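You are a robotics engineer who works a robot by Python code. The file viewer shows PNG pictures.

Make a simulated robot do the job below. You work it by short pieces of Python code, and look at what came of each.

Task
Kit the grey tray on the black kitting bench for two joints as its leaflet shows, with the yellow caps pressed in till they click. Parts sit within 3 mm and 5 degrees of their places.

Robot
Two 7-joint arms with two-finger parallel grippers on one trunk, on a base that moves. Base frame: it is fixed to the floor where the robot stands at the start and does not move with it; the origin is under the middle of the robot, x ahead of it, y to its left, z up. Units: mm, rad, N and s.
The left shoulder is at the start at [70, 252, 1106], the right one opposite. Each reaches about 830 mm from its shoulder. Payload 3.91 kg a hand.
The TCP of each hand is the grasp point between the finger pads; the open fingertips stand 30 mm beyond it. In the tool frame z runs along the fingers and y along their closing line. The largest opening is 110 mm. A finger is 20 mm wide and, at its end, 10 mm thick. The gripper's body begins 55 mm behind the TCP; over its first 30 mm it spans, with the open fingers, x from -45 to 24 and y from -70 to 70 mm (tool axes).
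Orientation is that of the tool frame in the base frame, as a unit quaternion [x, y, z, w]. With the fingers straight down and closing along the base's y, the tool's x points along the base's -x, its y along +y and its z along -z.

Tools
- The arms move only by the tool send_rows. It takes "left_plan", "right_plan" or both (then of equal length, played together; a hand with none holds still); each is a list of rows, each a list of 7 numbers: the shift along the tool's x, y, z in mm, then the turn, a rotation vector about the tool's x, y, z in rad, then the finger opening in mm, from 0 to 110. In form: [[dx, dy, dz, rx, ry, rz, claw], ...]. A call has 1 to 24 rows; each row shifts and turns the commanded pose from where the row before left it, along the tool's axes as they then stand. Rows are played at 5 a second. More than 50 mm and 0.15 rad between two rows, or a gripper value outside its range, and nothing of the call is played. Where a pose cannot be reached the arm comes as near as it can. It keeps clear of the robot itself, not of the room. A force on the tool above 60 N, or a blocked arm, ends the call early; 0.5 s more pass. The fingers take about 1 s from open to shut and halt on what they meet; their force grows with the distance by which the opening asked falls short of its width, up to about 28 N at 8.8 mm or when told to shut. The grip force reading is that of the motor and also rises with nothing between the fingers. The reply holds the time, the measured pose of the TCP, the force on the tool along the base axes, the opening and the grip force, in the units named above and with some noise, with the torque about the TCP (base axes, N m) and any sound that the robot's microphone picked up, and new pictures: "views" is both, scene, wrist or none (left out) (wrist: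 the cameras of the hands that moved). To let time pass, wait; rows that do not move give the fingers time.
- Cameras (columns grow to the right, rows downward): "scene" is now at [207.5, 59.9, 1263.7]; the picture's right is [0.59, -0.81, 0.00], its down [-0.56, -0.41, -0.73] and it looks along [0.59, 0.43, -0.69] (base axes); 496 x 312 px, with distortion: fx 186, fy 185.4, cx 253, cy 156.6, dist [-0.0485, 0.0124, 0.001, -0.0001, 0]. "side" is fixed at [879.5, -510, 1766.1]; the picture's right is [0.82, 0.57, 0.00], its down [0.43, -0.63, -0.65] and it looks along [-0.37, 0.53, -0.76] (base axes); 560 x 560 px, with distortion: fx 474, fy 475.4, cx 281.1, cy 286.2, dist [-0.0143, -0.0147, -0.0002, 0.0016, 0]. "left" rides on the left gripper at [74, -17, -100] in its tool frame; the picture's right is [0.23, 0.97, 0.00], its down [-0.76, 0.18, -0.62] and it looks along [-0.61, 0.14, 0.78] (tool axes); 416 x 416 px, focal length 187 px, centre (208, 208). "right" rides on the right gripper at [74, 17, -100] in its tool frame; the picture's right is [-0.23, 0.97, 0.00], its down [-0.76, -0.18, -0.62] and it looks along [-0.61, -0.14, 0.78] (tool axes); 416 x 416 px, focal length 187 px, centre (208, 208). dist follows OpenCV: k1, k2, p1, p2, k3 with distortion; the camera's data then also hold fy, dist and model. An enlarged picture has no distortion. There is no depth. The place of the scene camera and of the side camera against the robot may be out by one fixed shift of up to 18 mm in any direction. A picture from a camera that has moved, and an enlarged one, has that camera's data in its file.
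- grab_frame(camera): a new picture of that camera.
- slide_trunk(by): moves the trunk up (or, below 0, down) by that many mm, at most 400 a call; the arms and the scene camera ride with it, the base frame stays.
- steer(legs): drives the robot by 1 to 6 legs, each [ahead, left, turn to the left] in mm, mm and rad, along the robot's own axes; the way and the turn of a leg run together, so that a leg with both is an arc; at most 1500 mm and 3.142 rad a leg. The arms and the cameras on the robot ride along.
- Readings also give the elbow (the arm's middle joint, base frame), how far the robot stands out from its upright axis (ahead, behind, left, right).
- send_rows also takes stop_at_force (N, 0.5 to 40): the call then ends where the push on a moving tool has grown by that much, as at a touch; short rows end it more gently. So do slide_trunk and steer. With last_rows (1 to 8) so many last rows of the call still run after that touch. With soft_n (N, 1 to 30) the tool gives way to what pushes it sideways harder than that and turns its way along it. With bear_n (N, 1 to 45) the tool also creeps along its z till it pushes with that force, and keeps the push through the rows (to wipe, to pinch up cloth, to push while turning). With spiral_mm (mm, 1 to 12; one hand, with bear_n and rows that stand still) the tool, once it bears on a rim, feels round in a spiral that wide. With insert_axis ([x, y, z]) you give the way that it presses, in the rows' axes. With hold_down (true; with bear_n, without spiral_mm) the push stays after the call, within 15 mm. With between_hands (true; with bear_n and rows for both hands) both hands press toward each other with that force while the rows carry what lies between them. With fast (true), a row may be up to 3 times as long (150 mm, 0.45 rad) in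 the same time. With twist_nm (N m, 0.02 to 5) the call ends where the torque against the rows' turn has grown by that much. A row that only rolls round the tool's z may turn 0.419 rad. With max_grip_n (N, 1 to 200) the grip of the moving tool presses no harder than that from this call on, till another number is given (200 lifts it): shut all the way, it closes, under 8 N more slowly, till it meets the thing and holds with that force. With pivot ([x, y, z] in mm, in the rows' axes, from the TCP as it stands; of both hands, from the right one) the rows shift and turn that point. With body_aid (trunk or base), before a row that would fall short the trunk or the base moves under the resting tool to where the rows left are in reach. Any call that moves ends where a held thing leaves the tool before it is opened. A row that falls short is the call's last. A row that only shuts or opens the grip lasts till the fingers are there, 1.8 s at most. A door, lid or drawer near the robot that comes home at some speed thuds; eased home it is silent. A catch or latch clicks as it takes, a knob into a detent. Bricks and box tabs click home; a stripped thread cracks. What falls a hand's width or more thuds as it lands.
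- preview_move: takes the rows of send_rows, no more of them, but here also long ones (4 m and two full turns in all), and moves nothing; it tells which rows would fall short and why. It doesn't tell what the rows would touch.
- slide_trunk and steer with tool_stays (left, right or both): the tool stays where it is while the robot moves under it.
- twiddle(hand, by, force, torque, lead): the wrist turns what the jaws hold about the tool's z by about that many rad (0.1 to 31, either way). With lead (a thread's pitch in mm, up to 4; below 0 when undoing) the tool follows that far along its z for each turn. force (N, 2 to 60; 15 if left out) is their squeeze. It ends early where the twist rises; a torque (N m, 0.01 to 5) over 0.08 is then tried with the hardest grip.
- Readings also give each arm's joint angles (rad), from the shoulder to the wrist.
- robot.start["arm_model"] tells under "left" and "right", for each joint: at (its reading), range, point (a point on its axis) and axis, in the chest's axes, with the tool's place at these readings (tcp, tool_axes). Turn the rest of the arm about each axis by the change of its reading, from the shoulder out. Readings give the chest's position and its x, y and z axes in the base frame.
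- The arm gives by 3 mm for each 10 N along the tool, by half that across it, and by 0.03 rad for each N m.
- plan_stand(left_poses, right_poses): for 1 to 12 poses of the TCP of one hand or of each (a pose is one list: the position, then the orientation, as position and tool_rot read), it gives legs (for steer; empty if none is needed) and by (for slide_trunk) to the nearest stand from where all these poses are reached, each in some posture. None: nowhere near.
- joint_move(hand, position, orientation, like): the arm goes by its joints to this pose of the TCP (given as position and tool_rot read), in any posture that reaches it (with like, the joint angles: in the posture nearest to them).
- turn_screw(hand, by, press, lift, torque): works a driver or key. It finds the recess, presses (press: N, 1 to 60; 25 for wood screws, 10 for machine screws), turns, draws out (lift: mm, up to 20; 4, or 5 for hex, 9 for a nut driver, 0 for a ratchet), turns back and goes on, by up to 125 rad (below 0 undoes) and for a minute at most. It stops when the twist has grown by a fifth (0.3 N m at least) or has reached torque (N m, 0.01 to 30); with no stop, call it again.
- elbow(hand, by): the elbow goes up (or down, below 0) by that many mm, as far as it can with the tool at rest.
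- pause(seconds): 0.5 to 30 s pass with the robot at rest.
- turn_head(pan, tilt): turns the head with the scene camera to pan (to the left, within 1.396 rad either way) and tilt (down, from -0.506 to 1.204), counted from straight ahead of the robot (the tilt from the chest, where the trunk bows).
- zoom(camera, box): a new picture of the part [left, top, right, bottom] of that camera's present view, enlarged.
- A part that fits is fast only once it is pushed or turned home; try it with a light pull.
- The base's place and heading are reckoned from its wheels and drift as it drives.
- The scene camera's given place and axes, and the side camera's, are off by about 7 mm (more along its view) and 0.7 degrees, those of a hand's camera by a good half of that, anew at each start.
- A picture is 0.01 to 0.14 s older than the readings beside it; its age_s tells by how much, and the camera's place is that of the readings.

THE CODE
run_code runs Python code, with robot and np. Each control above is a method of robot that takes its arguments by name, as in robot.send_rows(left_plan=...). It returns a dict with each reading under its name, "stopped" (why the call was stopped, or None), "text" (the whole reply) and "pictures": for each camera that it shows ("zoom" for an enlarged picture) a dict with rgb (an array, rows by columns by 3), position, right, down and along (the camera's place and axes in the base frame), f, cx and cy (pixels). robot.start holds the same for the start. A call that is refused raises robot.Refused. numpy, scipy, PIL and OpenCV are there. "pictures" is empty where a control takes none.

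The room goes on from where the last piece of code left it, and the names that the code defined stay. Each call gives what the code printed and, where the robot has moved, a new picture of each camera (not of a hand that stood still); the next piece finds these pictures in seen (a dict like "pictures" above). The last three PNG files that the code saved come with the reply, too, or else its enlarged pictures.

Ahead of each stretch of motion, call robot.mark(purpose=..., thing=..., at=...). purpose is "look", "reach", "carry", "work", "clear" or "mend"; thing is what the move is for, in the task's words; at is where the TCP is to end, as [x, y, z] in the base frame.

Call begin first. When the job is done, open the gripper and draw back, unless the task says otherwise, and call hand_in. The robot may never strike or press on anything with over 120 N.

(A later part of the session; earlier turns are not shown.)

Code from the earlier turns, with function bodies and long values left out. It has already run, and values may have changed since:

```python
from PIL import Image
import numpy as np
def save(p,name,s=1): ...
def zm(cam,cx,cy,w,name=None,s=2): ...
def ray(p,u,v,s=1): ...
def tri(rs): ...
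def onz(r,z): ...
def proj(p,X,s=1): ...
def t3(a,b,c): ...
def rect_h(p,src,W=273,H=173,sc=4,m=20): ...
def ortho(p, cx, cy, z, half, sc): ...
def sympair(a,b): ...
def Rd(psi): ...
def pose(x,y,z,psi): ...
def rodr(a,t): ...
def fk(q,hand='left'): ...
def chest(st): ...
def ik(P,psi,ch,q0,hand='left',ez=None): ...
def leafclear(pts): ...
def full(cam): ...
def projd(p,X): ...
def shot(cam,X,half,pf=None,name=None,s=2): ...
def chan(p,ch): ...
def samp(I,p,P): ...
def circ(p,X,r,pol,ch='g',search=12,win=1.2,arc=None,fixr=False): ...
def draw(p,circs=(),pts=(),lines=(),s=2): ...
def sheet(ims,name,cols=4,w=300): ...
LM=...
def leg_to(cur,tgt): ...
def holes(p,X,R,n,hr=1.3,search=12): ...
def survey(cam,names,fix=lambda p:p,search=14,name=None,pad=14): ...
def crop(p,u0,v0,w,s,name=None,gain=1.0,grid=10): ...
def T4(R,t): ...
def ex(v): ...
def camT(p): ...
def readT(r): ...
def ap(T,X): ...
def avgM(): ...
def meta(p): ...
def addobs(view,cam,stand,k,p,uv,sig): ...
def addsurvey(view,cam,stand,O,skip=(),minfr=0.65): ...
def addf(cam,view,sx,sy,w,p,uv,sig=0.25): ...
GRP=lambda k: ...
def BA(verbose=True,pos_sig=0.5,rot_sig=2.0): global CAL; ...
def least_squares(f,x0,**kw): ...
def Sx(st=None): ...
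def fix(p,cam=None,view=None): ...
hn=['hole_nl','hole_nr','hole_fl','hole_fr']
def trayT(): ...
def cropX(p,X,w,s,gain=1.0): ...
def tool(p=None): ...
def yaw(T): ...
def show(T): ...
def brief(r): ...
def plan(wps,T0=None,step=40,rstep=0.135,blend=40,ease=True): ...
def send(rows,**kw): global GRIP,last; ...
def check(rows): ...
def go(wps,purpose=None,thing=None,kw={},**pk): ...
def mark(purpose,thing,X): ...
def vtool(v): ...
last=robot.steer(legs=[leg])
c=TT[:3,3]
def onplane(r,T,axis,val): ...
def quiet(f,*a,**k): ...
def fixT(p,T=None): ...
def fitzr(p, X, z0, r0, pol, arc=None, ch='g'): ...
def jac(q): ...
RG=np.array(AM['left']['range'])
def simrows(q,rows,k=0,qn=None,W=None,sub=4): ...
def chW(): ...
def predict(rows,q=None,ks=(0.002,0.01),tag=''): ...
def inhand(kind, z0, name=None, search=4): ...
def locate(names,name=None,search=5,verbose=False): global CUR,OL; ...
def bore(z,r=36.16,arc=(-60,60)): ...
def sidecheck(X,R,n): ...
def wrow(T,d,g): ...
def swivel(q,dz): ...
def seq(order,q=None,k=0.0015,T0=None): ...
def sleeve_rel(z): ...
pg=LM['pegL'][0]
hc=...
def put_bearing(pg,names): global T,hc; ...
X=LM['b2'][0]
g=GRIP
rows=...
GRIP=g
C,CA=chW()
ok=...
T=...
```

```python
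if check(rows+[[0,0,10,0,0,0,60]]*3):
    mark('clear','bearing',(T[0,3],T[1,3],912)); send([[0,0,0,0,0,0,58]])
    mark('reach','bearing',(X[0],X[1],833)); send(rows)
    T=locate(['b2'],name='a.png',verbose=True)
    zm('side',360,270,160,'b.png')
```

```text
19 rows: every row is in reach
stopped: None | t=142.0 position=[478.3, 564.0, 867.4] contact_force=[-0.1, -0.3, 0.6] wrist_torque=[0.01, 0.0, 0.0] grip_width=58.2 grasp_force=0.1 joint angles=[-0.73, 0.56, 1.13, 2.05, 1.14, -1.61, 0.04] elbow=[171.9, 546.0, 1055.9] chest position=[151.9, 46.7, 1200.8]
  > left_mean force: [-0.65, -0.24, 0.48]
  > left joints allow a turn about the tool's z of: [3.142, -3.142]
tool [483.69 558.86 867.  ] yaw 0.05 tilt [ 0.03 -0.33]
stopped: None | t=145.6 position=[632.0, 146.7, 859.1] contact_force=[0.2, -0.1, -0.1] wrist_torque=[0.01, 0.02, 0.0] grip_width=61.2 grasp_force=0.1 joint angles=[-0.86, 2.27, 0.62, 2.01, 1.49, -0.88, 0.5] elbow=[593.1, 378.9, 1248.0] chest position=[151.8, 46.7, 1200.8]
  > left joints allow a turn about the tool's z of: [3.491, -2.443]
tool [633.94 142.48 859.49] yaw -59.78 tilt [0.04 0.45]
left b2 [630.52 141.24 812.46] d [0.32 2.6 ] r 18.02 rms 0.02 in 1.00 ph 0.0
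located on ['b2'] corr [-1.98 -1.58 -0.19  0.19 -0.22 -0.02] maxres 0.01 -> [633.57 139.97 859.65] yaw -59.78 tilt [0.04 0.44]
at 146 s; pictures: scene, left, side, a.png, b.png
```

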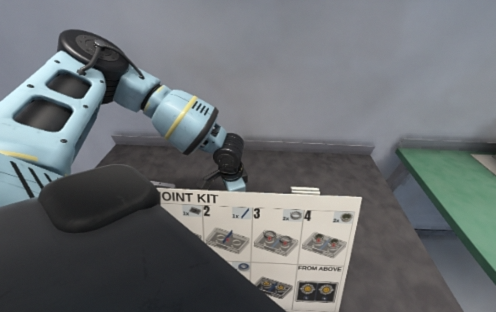

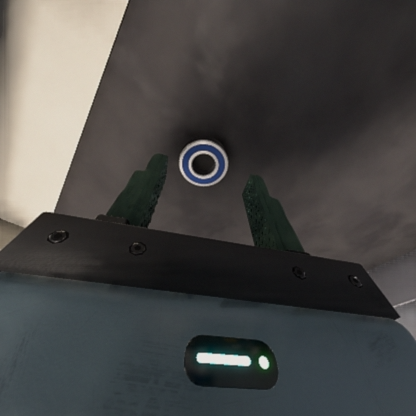

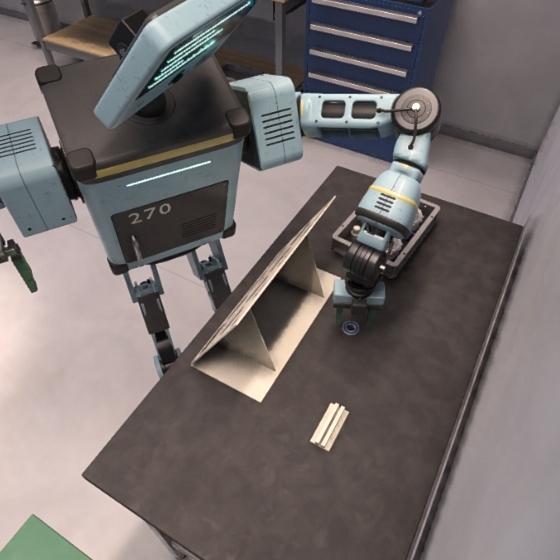

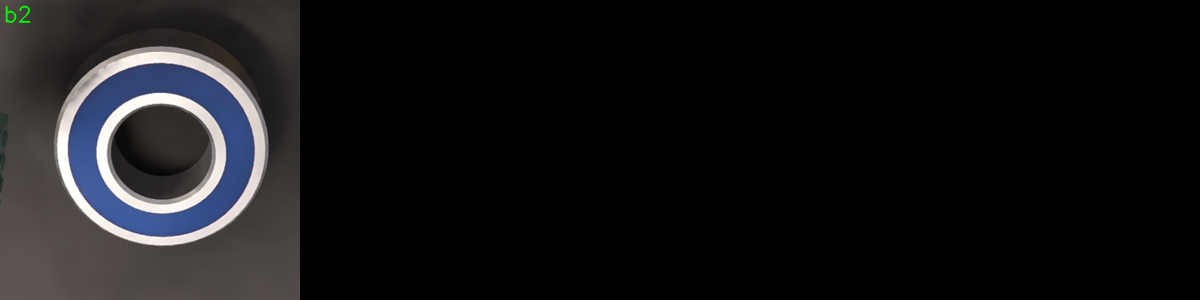

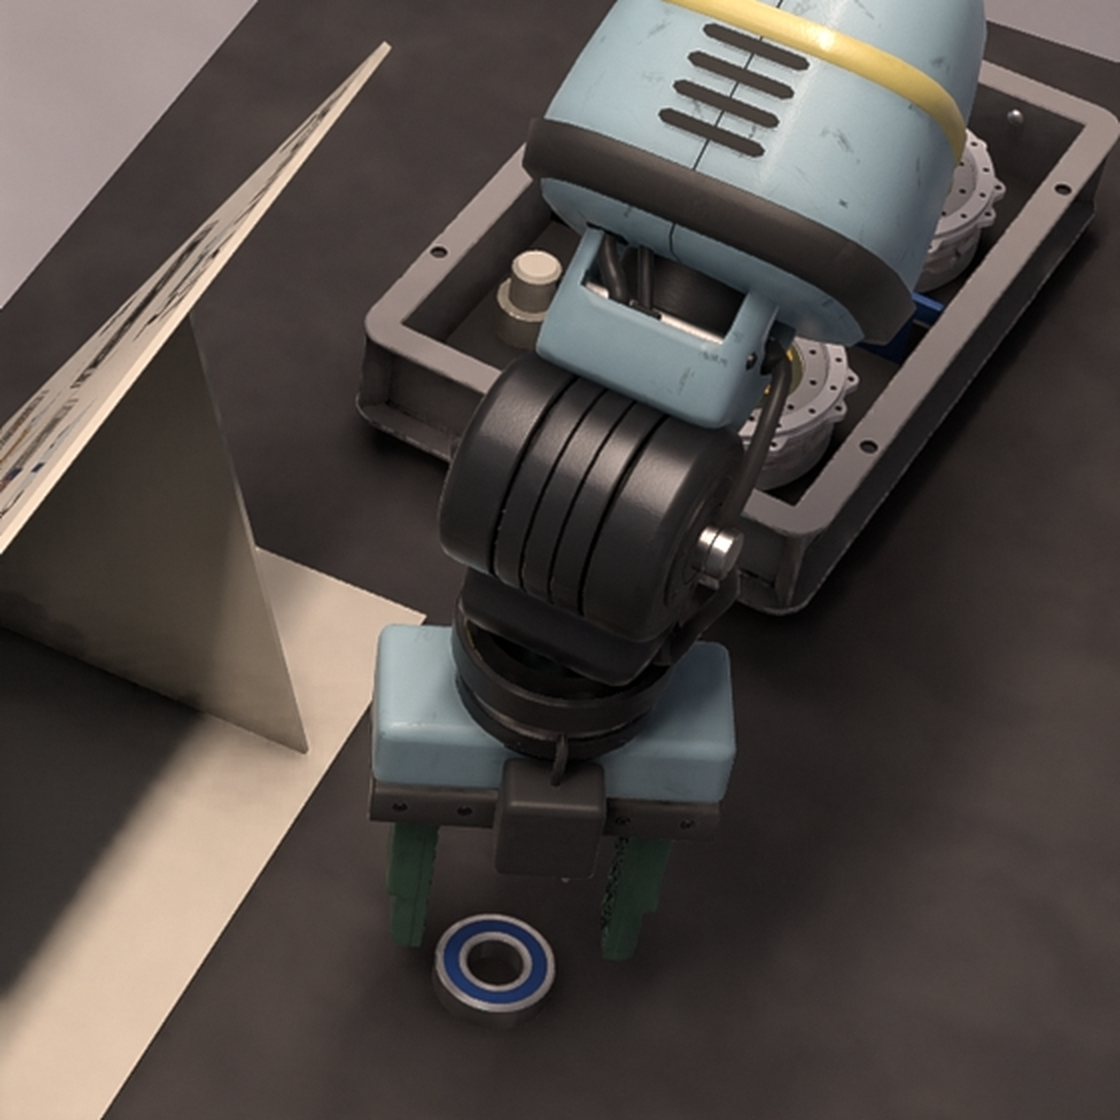

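```python
send(plan([(X[0],X[1],847,-60,58),(X[0],X[1],833.6,-60,54)],T0=T,step=11,blend=4)+[[0,0,0,0,0,0,0]])
hc,_=inhand('b',20.8,'a.png')
pg=LM['pegR'][0]
if 38<last['left_grip_width']<44:
    psiP=-3; tg=pg-Rd(psiP).apply([hc[0],hc[1],0]); T=tool(); T[:2,3]+=(X-ap(T,hc))[:2]
    rows=plan([(T[0,3]+2,T[1,3]+8,895,-58,0),(632,315,918,-28),(555,410,916,-10),(tg[0]+6,tg[1],910,psiP),(tg[0],tg[1],900,psiP)],T0=T,blend=45,step=36); predict(rows,ks=(0.0015,0.01))
    if check(rows):
        mark('carry','bearing',(tg[0],tg[1],869)); send(rows)
        hc,_=inhand('b',hc[2]); T=locate(['hole_nl','hole_nr','pegL','HR','HL'],verbose=True,name='c.png'); print('offset',ap(T,hc+[0,0,12])-pg)
        hb=bore(hc[2]+11.3,10,(-60,60))
        shot('side',[pg[0],pg[1]+20,860],60,name='b.png')
```

```text
stopped: None | t=147.5 position=[628.1, 143.7, 835.1] contact_force=[0.4, -0.1, 0.6] wrist_torque=[0.0, 0.01, 0.03] grip_width=41.1 grasp_force=28.1 joint angles=[-0.93, 2.3, 0.62, 1.98, 1.44, -0.82, 0.54] elbow=[598.8, 364.5, 1235.6] chest position=[151.8, 46.7, 1200.8]
  > left joints allow a turn about the tool's z of: [3.491, -2.443]
tool [629.34 137.48 834.93] yaw -59.86 tilt [ 0.22 -0.17]
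in hand at given z [ 2.22 -0.5  20.8 ] by size [ 1.34 -0.29 22.4 ] r 17.81 rms 0.03 in 1.00 ph 0.00
 k 0.0015 q [-0.66  0.64  0.97  2.45  1.11 -1.76  0.47] elbow [ 206.  548. 1046.] min elbow z 1046 leaflet clr 134 limit 0.06
 k 0.01 q [-0.56  0.58  0.96  2.45  1.07 -1.85  0.42] elbow [ 205.  533. 1019.] min elbow z 1019 leaflet clr 134 limit 0.06
14 rows: every row is in reach
stopped: None | t=150.7 position=[480.1, 426.7, 902.0] contact_force=[0.8, -0.2, -0.9] wrist_torque=[0.03, -0.02, 0.02] grip_width=41.1 grasp_force=28.2 joint angles=[-0.76, 0.69, 1.0, 2.44, 1.15, -1.67, 0.5] elbow=[203.8, 563.6, 1072.2] chest position=[151.1, 45.4, 1200.7]
  > left joints allow a turn about the tool's z of: [3.491, -2.618]
tool [483.87 421.07 900.75] yaw -3.35 tilt [-0.2  -0.26]
in hand at given z [ 1.34 -0.29 22.4 ] by size [ 1.29 -0.28 22.48] r 18.04 rms 0.04 in 0.99 ph 0.00
left hole_nl [449.88 577.75 858.43] d [-0.12 -2.39] r 3.43 rms 0.03 in 1.00 ph 0.0
left hole_nr [448.78 398.87 858.43] d [-0.73 -0.37] r 3.45 rms 0.03 in 1.00 ph 0.0
left pegL [483.1  556.18 854.11] d [-0.66 -2.37] r 7.63 rms 0.04 in 0.88 ph 0.0
left HR [568.85 419.2  852.6 ] d [-1.55 -1.3 ] r 41.57 rms 0.02 in 0.38 ph 7.3
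left HL [569.43 555.84 852.6 ] d [-1.07 -2.56] r 41.58 rms 0.03 in 0.44 ph 7.9
located on ['hole_nl', 'hole_nr', 'pegL', 'HL'] corr [-0.35  0.67 -1.28 -1.46  0.87 -4.12] maxres 0.17 -> [484.26 421.72 902.03] yaw -3.12 tilt [-0.24 -0.17]
offset [-0.55  0.75 13.44]
bore bottom [ 1.3  -0.28 33.78] 9.875505130673558 0.01673791996339557 0.9222222222222223
at 151 s; pictures: scene, left, side, a.png, c.png, b.png
```

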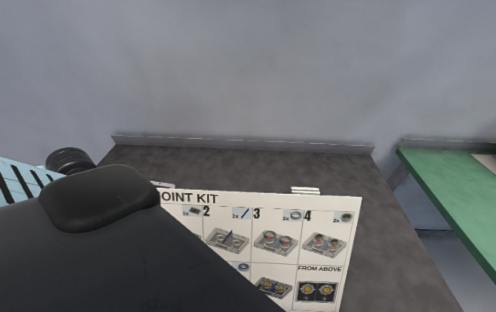

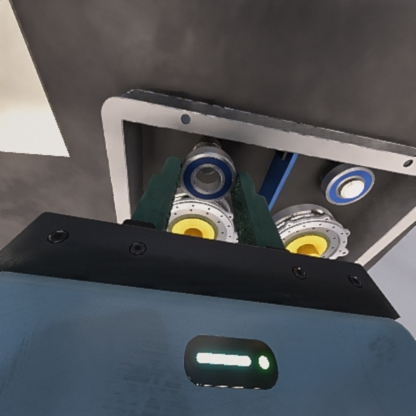

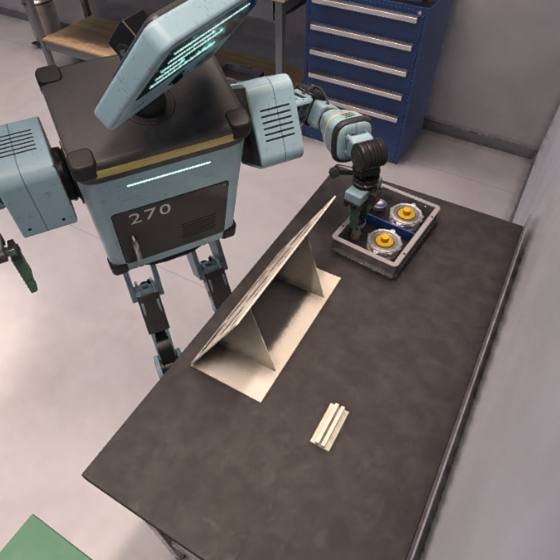

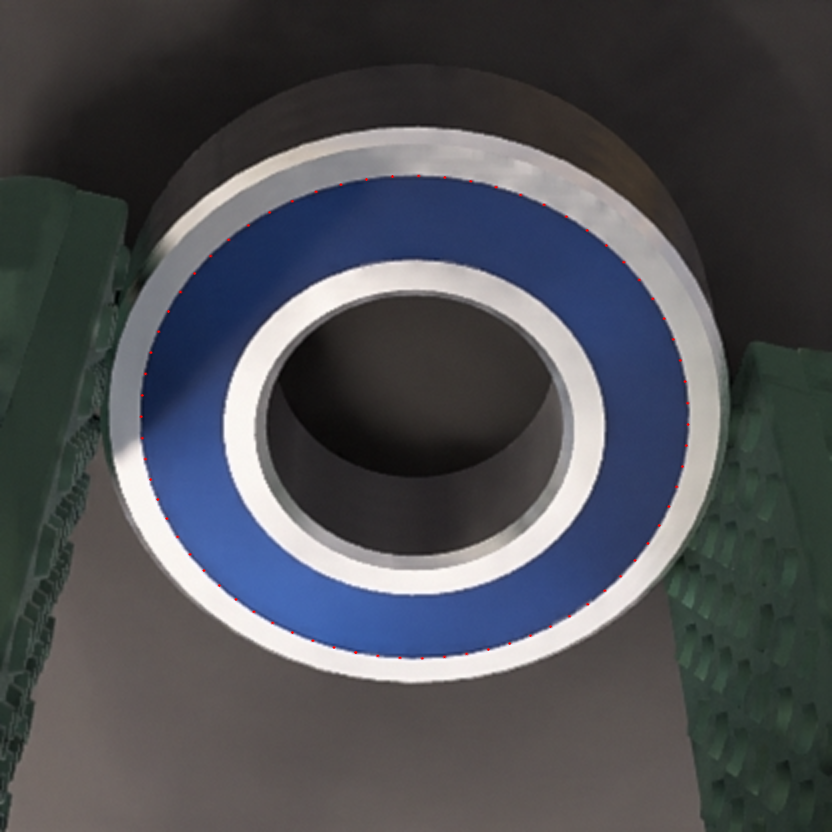

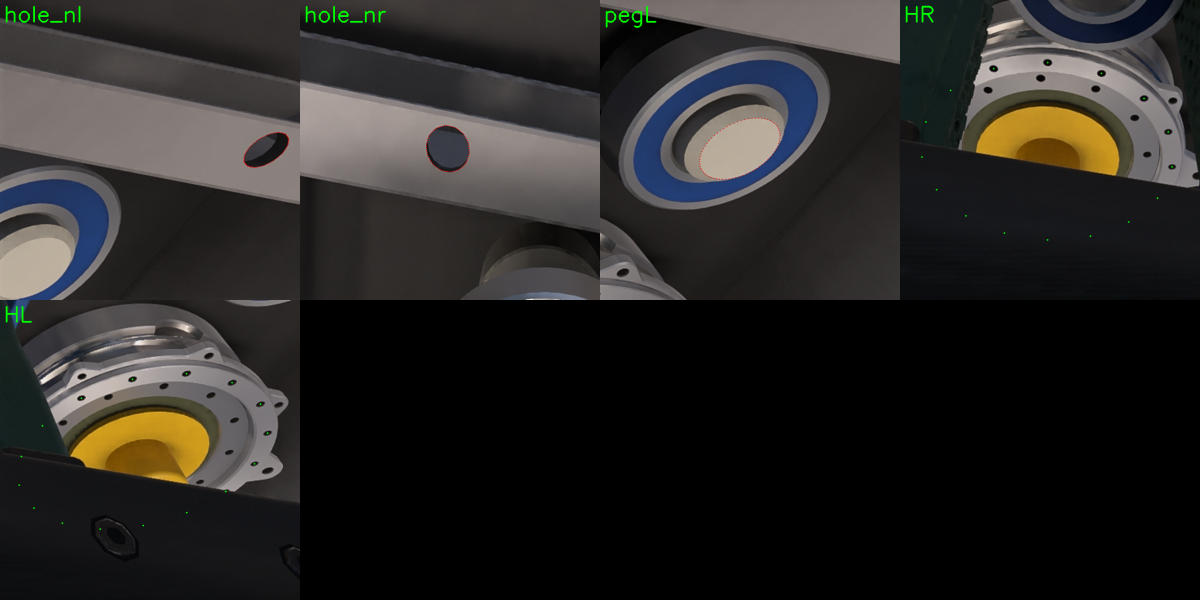

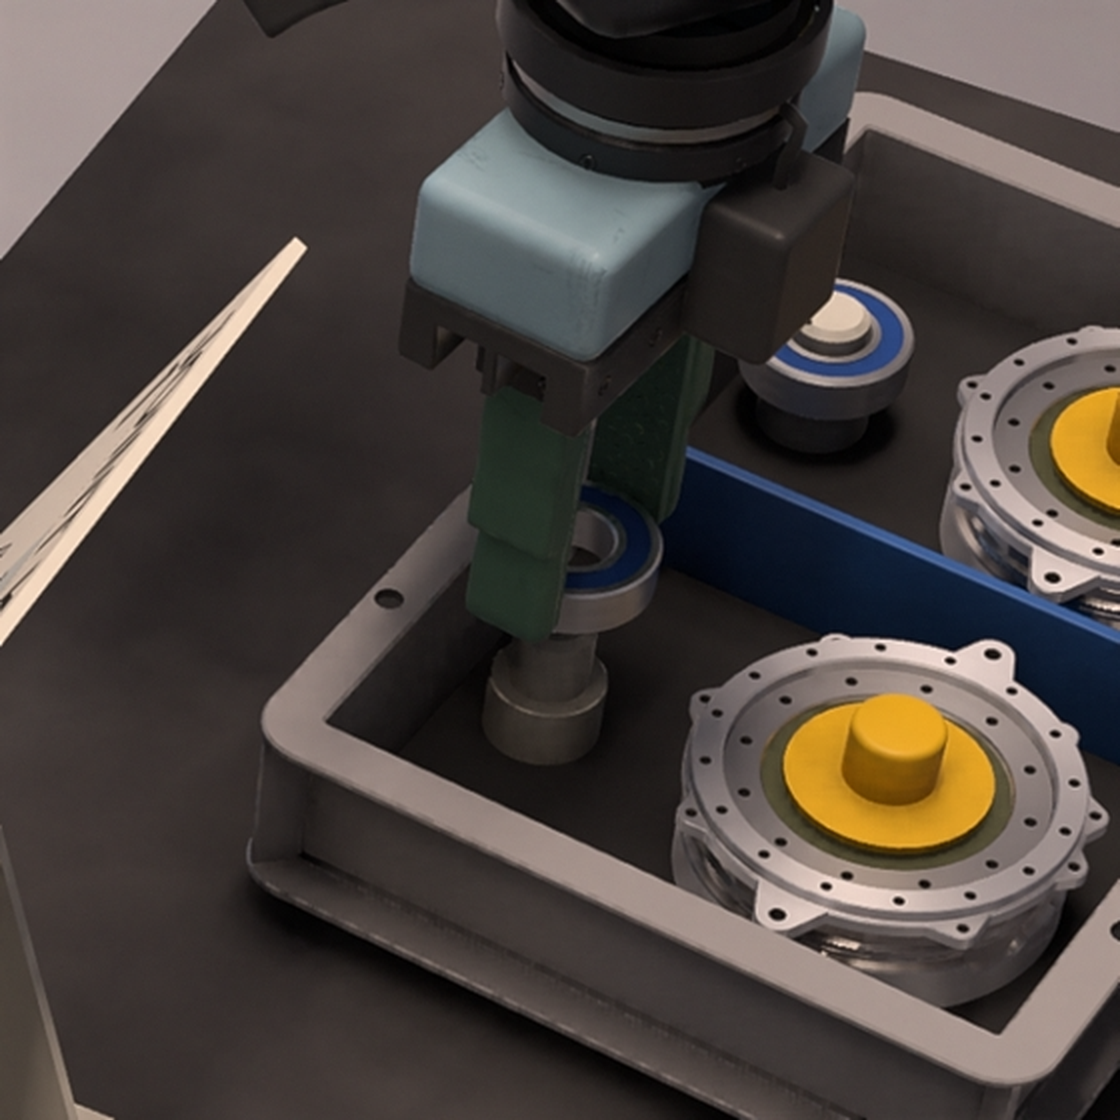

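```python
put_bearing(pg,['hole_nr','pegL','HL'])
shot('side',[pg[0],pg[1]+20,860],60,name='b.png')
g=GRIP; GRIP=58.
rows=plan([(T[0,3],T[1,3]+1,908,-3,58),(T[0,3]-6,T[1,3]+40,935,-3,64),(420,600,1010,-3,110)],T0=T,blend=16,step=36); GRIP=g
print(np.round(rows,1)); predict(rows,ks=(0.0015,)); check(rows)
```

```text
stopped: None | t=151.5 position=[480.1, 424.6, 892.3] contact_force=[0.6, 0.7, -1.2] wrist_torque=[-0.04, 0.01, 0.02] grip_width=41.1 grasp_force=27.8 joint angles=[-0.76, 0.69, 0.96, 2.43, 1.12, -1.65, 0.5] elbow=[201.5, 562.3, 1069.0] chest position=[151.0, 45.4, 1200.7]
  > left joints allow a turn about the tool's z of: [3.665, -2.618]
tool [483.6  421.52 891.1 ] yaw -3.16 tilt [-0.16 -0.31]
located on ['hole_nr', 'pegL', 'HL'] corr [-0.79 -0.39 -0.25 -0.73  1.71 -1.07] maxres 0.21 -> [484.36 421.09 891.35] yaw -3.10 tilt [-0.25 -0.26]
offset [-0.45  0.06  2.76]
stopped: stopped in row 7 (left hand): the force on the tool changed by as much as was asked; the commanded pose now lies on the row's line, as far along as the tool got | t=153.5 position=[480.8, 425.1, 870.2] contact_force=[-0.1, 0.3, 2.3] wrist_torque=[0.03, 0.04, 0.0] grip_width=41.1 grasp_force=28.0 joint angles=[-0.74, 0.69, 0.89, 2.4, 1.06, -1.6, 0.49] elbow=[205.4, 560.4, 1067.7] chest position=[150.8, 45.3, 1200.7]
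  > left joints allow a turn about the tool's z of: [3.665, -2.793]
  > stopped in row 7 (left hand): the force on the tool changed by as much as was asked; the commanded pose now lies on the row's line, as far along as the tool got
tool [484.42 420.83 870.66] yaw -3.19 tilt [-0.2  -0.22]
located on ['hole_nr', 'pegL'] corr [-0.16 -0.07 -0.53 -0.63  0.05 -0.12] maxres 0.01 -> [484.58 420.75 871.19] yaw -3.18 tilt [-0.2  -0.19]
in hand at given z [ 1.27 -0.25 22.48] by size [ 1.49 -0.3  22.09] r 18.11 rms 0.03 in 1.00 ph 0.00
bearing top [483.   420.46 849.11]
[[  0.1   0.3 -12.5  -0.   -0.   -0.   58. ]
 [  1.4   6.5 -26.8  -0.   -0.   -0.   58.9]
 [  6.   27.  -20.5  -0.   -0.   -0.   63.3]
 [ 11.7  27.9 -16.4  -0.   -0.   -0.   71.5]
 [ 13.5  27.8 -15.4  -0.   -0.   -0.   80.9]
 [ 13.5  27.8 -15.4  -0.   -0.   -0.   90.3]
 [ 13.5  27.8 -15.3  -0.   -0.   -0.   99.7]
 [ 10.4  21.5 -11.9  -0.   -0.   -0.  107. ]
 [  4.3   8.8  -4.9  -0.   -0.   -0.  110. ]]
 k 0.0015 q [-0.93  0.47  1.63  2.12  1.45 -1.86 -0.14] elbow [ 128.  543. 1116.] min elbow z 1069 leaflet clr 152 limit 0.07
9 rows: every row is in reach
at 154 s; pictures: scene, left, side, b.png
```

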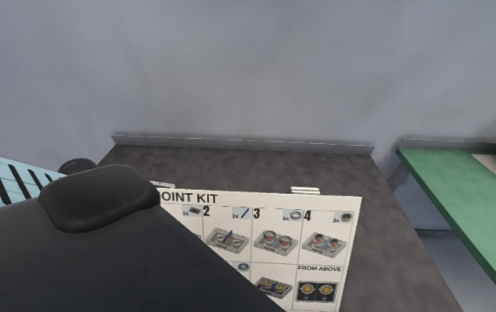

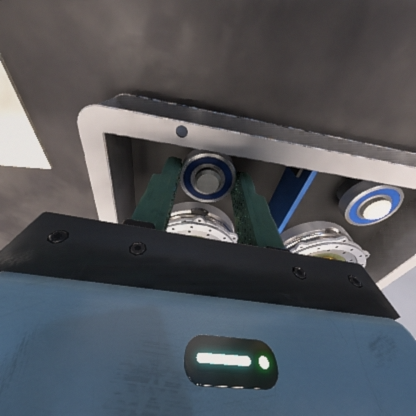

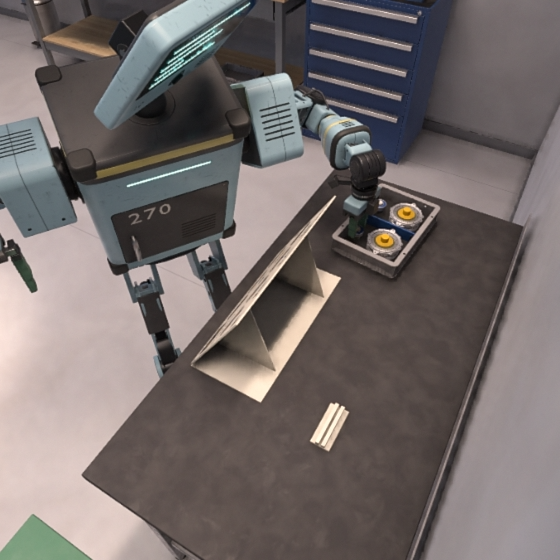

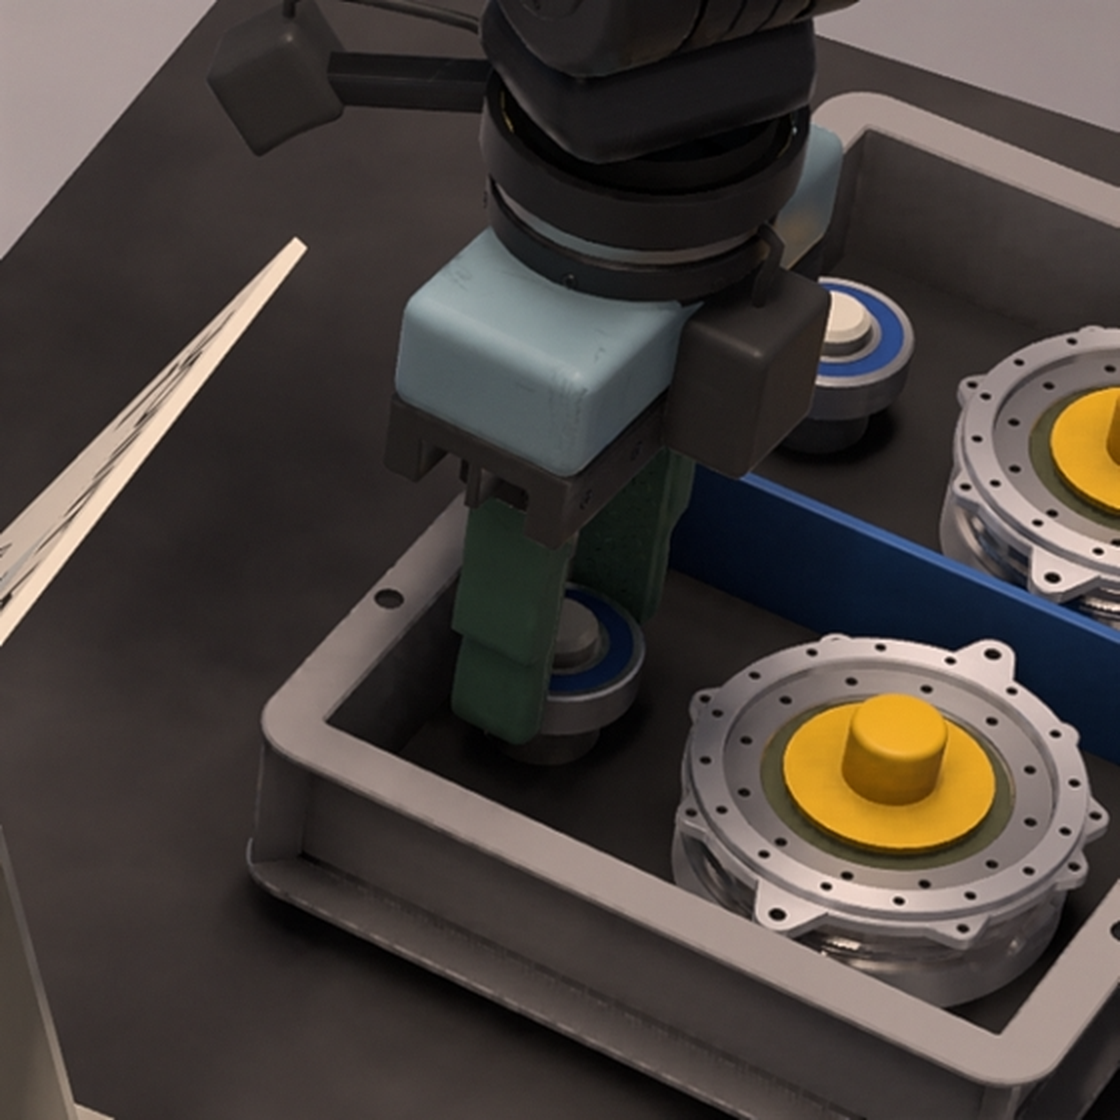

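```python
mark('clear','bearing',(415,590,995)); send([[0,0,0,0,0,0,58]])
rows=plan([(T[0,3],T[1,3]+1,910,-3,58),(T[0,3]-6,T[1,3]+40,936,-3,64),(415,590,995,-3,110)],T0=T,blend=16,step=36)
if check(rows): send(rows)
LM['BL']=[np.array([*LM['pegL'][0][:2],848.3]),18.05,-1,'b']; LM['BR']=[np.array([*LM['pegR'][0][:2],848.3]),18.05,-1,'b']
T=locate(hn+['pegL','pegR'])
names=['HL','HR','SL','SR','CL','CR','BL','BR']
Os=quiet(survey,'side',hn+names,fix=fix,search=3); Ol=quiet(survey,'left',names,fix=fixT,search=3)
ps=fix(dict(full('side'),cam='side'))['position']; pl=fixT(full('left'))['position']; TT,ta=trayT()
for k in hn: print(k,'shift',(Os[k]['c']-LM[k][0])[:2])
for k in names:
    seat=LM[('peg' if k[0]=='B' else 'ring')+k[1]][0]
    if k in Ol and Ol[k]['fr']>0.4:
        rs=[(o,(x-o)/np.linalg.norm(x-o)) for o,x in ((ps,Os[k]['c']),(pl,Ol[k]['c']))]; x,e=tri(rs)
        print(k,'off seat',(x-seat)[:2],'z %.1f'%x[2],e,'phase %.1f'%(Os[k]['ph']-ta))
    else: print(k,'side only',(Os[k]['c']-seat)[:2],'phase %.1f'%(Os[k]['ph']-ta))
p=fix(shot('side',[c[0],c[1],850],175,name='b.png'))
Image.fromarray(ortho(p,c[0],c[1],852,160,3.5)).save('a.png'); zm('left',150,190,280,'c.png',2.5)
```

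```text
stopped: None | t=154.1 position=[480.9, 426.2, 869.9] contact_force=[0.6, 0.0, -0.6] wrist_torque=[-0.02, 0.0, -0.01] grip_width=57.9 grasp_force=0.1 joint angles=[-0.74, 0.69, 0.89, 2.4, 1.07, -1.6, 0.49] elbow=[205.8, 559.5, 1067.2] chest position=[151.0, 45.3, 1200.7]
  > left_mean force: [-0.04, 0.21, -0.13]
  > left joints allow a turn about the tool's z of: [3.665, -2.793]
tool [485.16 419.84 870.59] yaw -3.23 tilt [-0.17 -0.24]
9 rows: every row is in reach
stopped: None | t=156.3 position=[409.0, 593.7, 994.0] contact_force=[1.2, -0.2, 0.3] wrist_torque=[0.0, 0.02, 0.01] grip_width=110.2 grasp_force=0.0 joint angles=[-0.94, 0.44, 1.58, 2.16, 1.43, -1.8, -0.13] elbow=[110.8, 537.2, 1113.4] chest position=[151.0, 45.3, 1200.7]
  > left joints allow a turn about the tool's z of: [2.793, -3.142]
tool [415.03 588.94 993.15] yaw -3.08 tilt [ 0.23 -0.06]
located on ['hole_nl', 'hole_nr', 'pegL', 'pegR'] corr [-0.37  0.95 -1.42  0.84 -1.29 -0.27] maxres 0.08 -> [415.45 589.86 994.56] yaw -3.07 tilt [ 0.3  -0.11]
hole_nl shift [0.   0.02]
hole_nr shift [ 0.05 -0.06]
hole_fl shift [ 0.22 -0.07]
hole_fr shift [ 0.22 -0.15]
HL off seat [-0.06 -0.38] z 852.9 [0.0, 0.0] phase 8.2
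HR side only [0.12 0.06] phase 7.6
SL off seat [ 0.04 -0.5 ] z 849.9 [0.0, 0.0] phase 12.2
SR side only [ 0.19 -0.21] phase 11.6
CL off seat [ 0.11 -0.48] z 852.0 [0.0, 0.0] phase 0.2
CR side only [-0.02  0.52] phase 0.2
BL off seat [0.31 0.24] z 847.8 [0.0, 0.0] phase 0.2
BR off seat [ 0.24 -0.19] z 847.9 [0.0, 0.0] phase 0.2
at 156 s; pictures: scene, left, side, b.png, a.png, c.png
```

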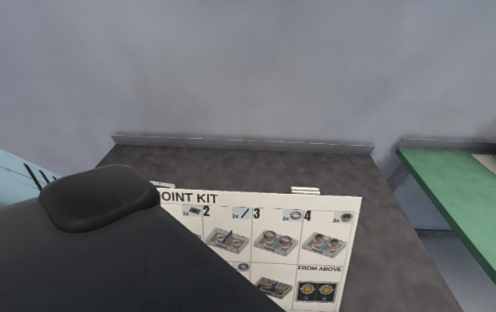

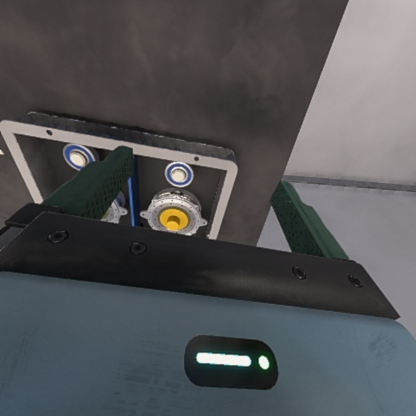

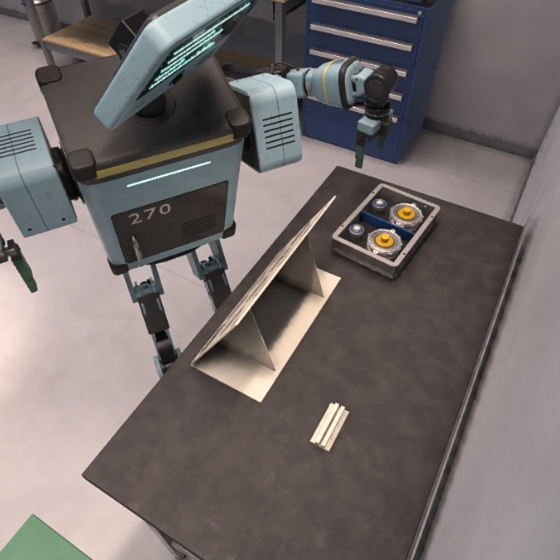

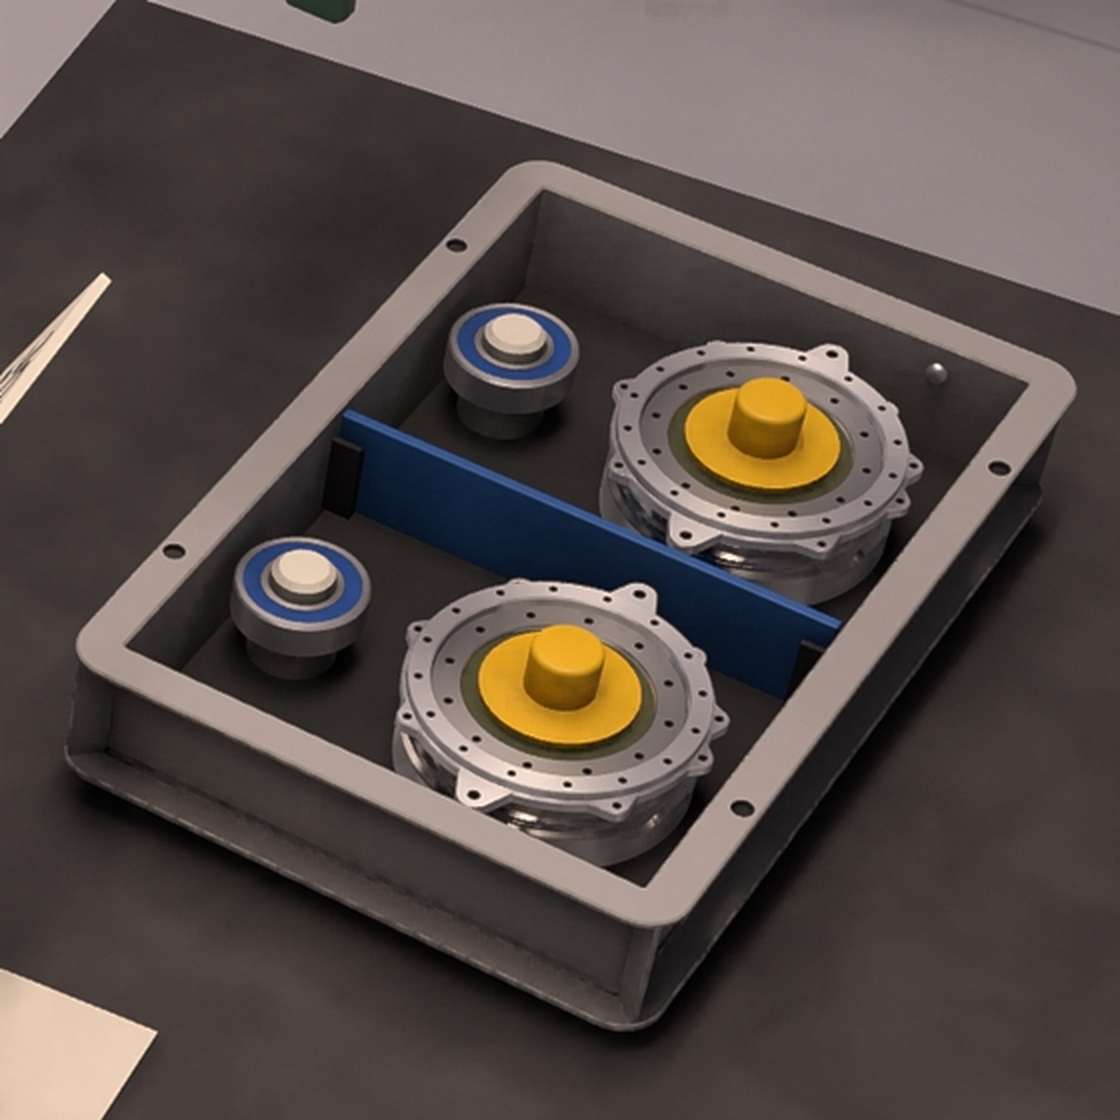

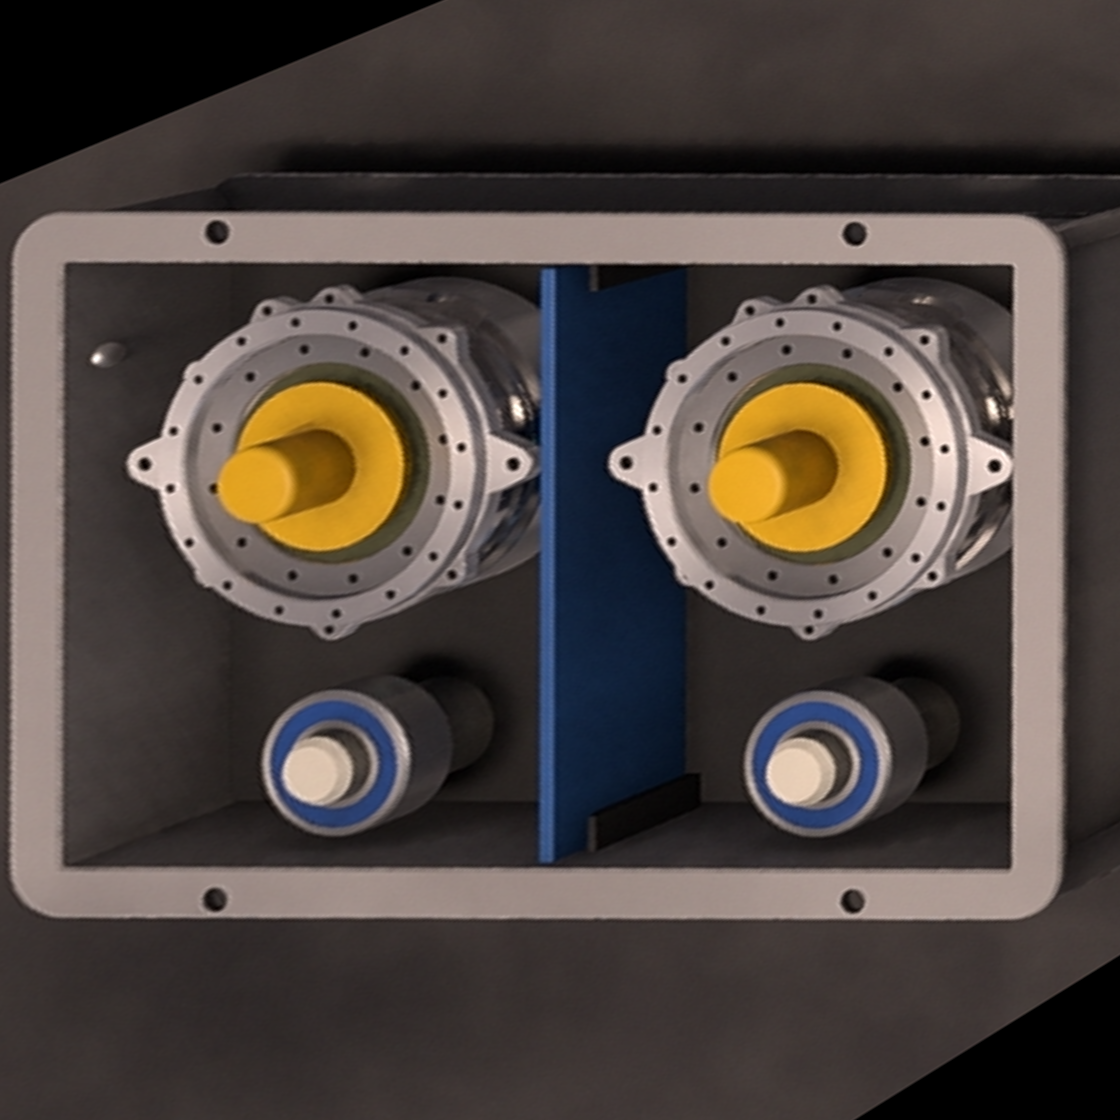

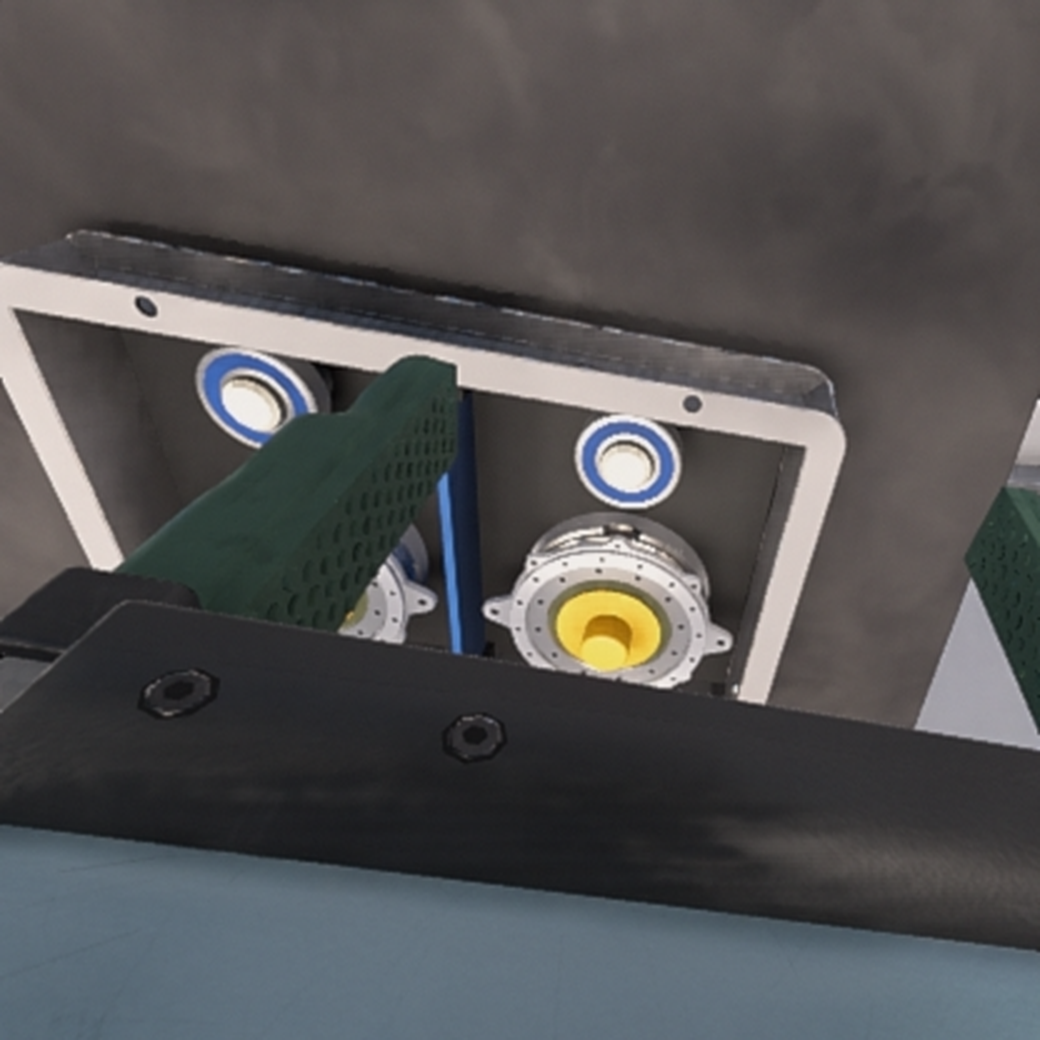

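Request:
hand_in()

```text
Handed in.
```

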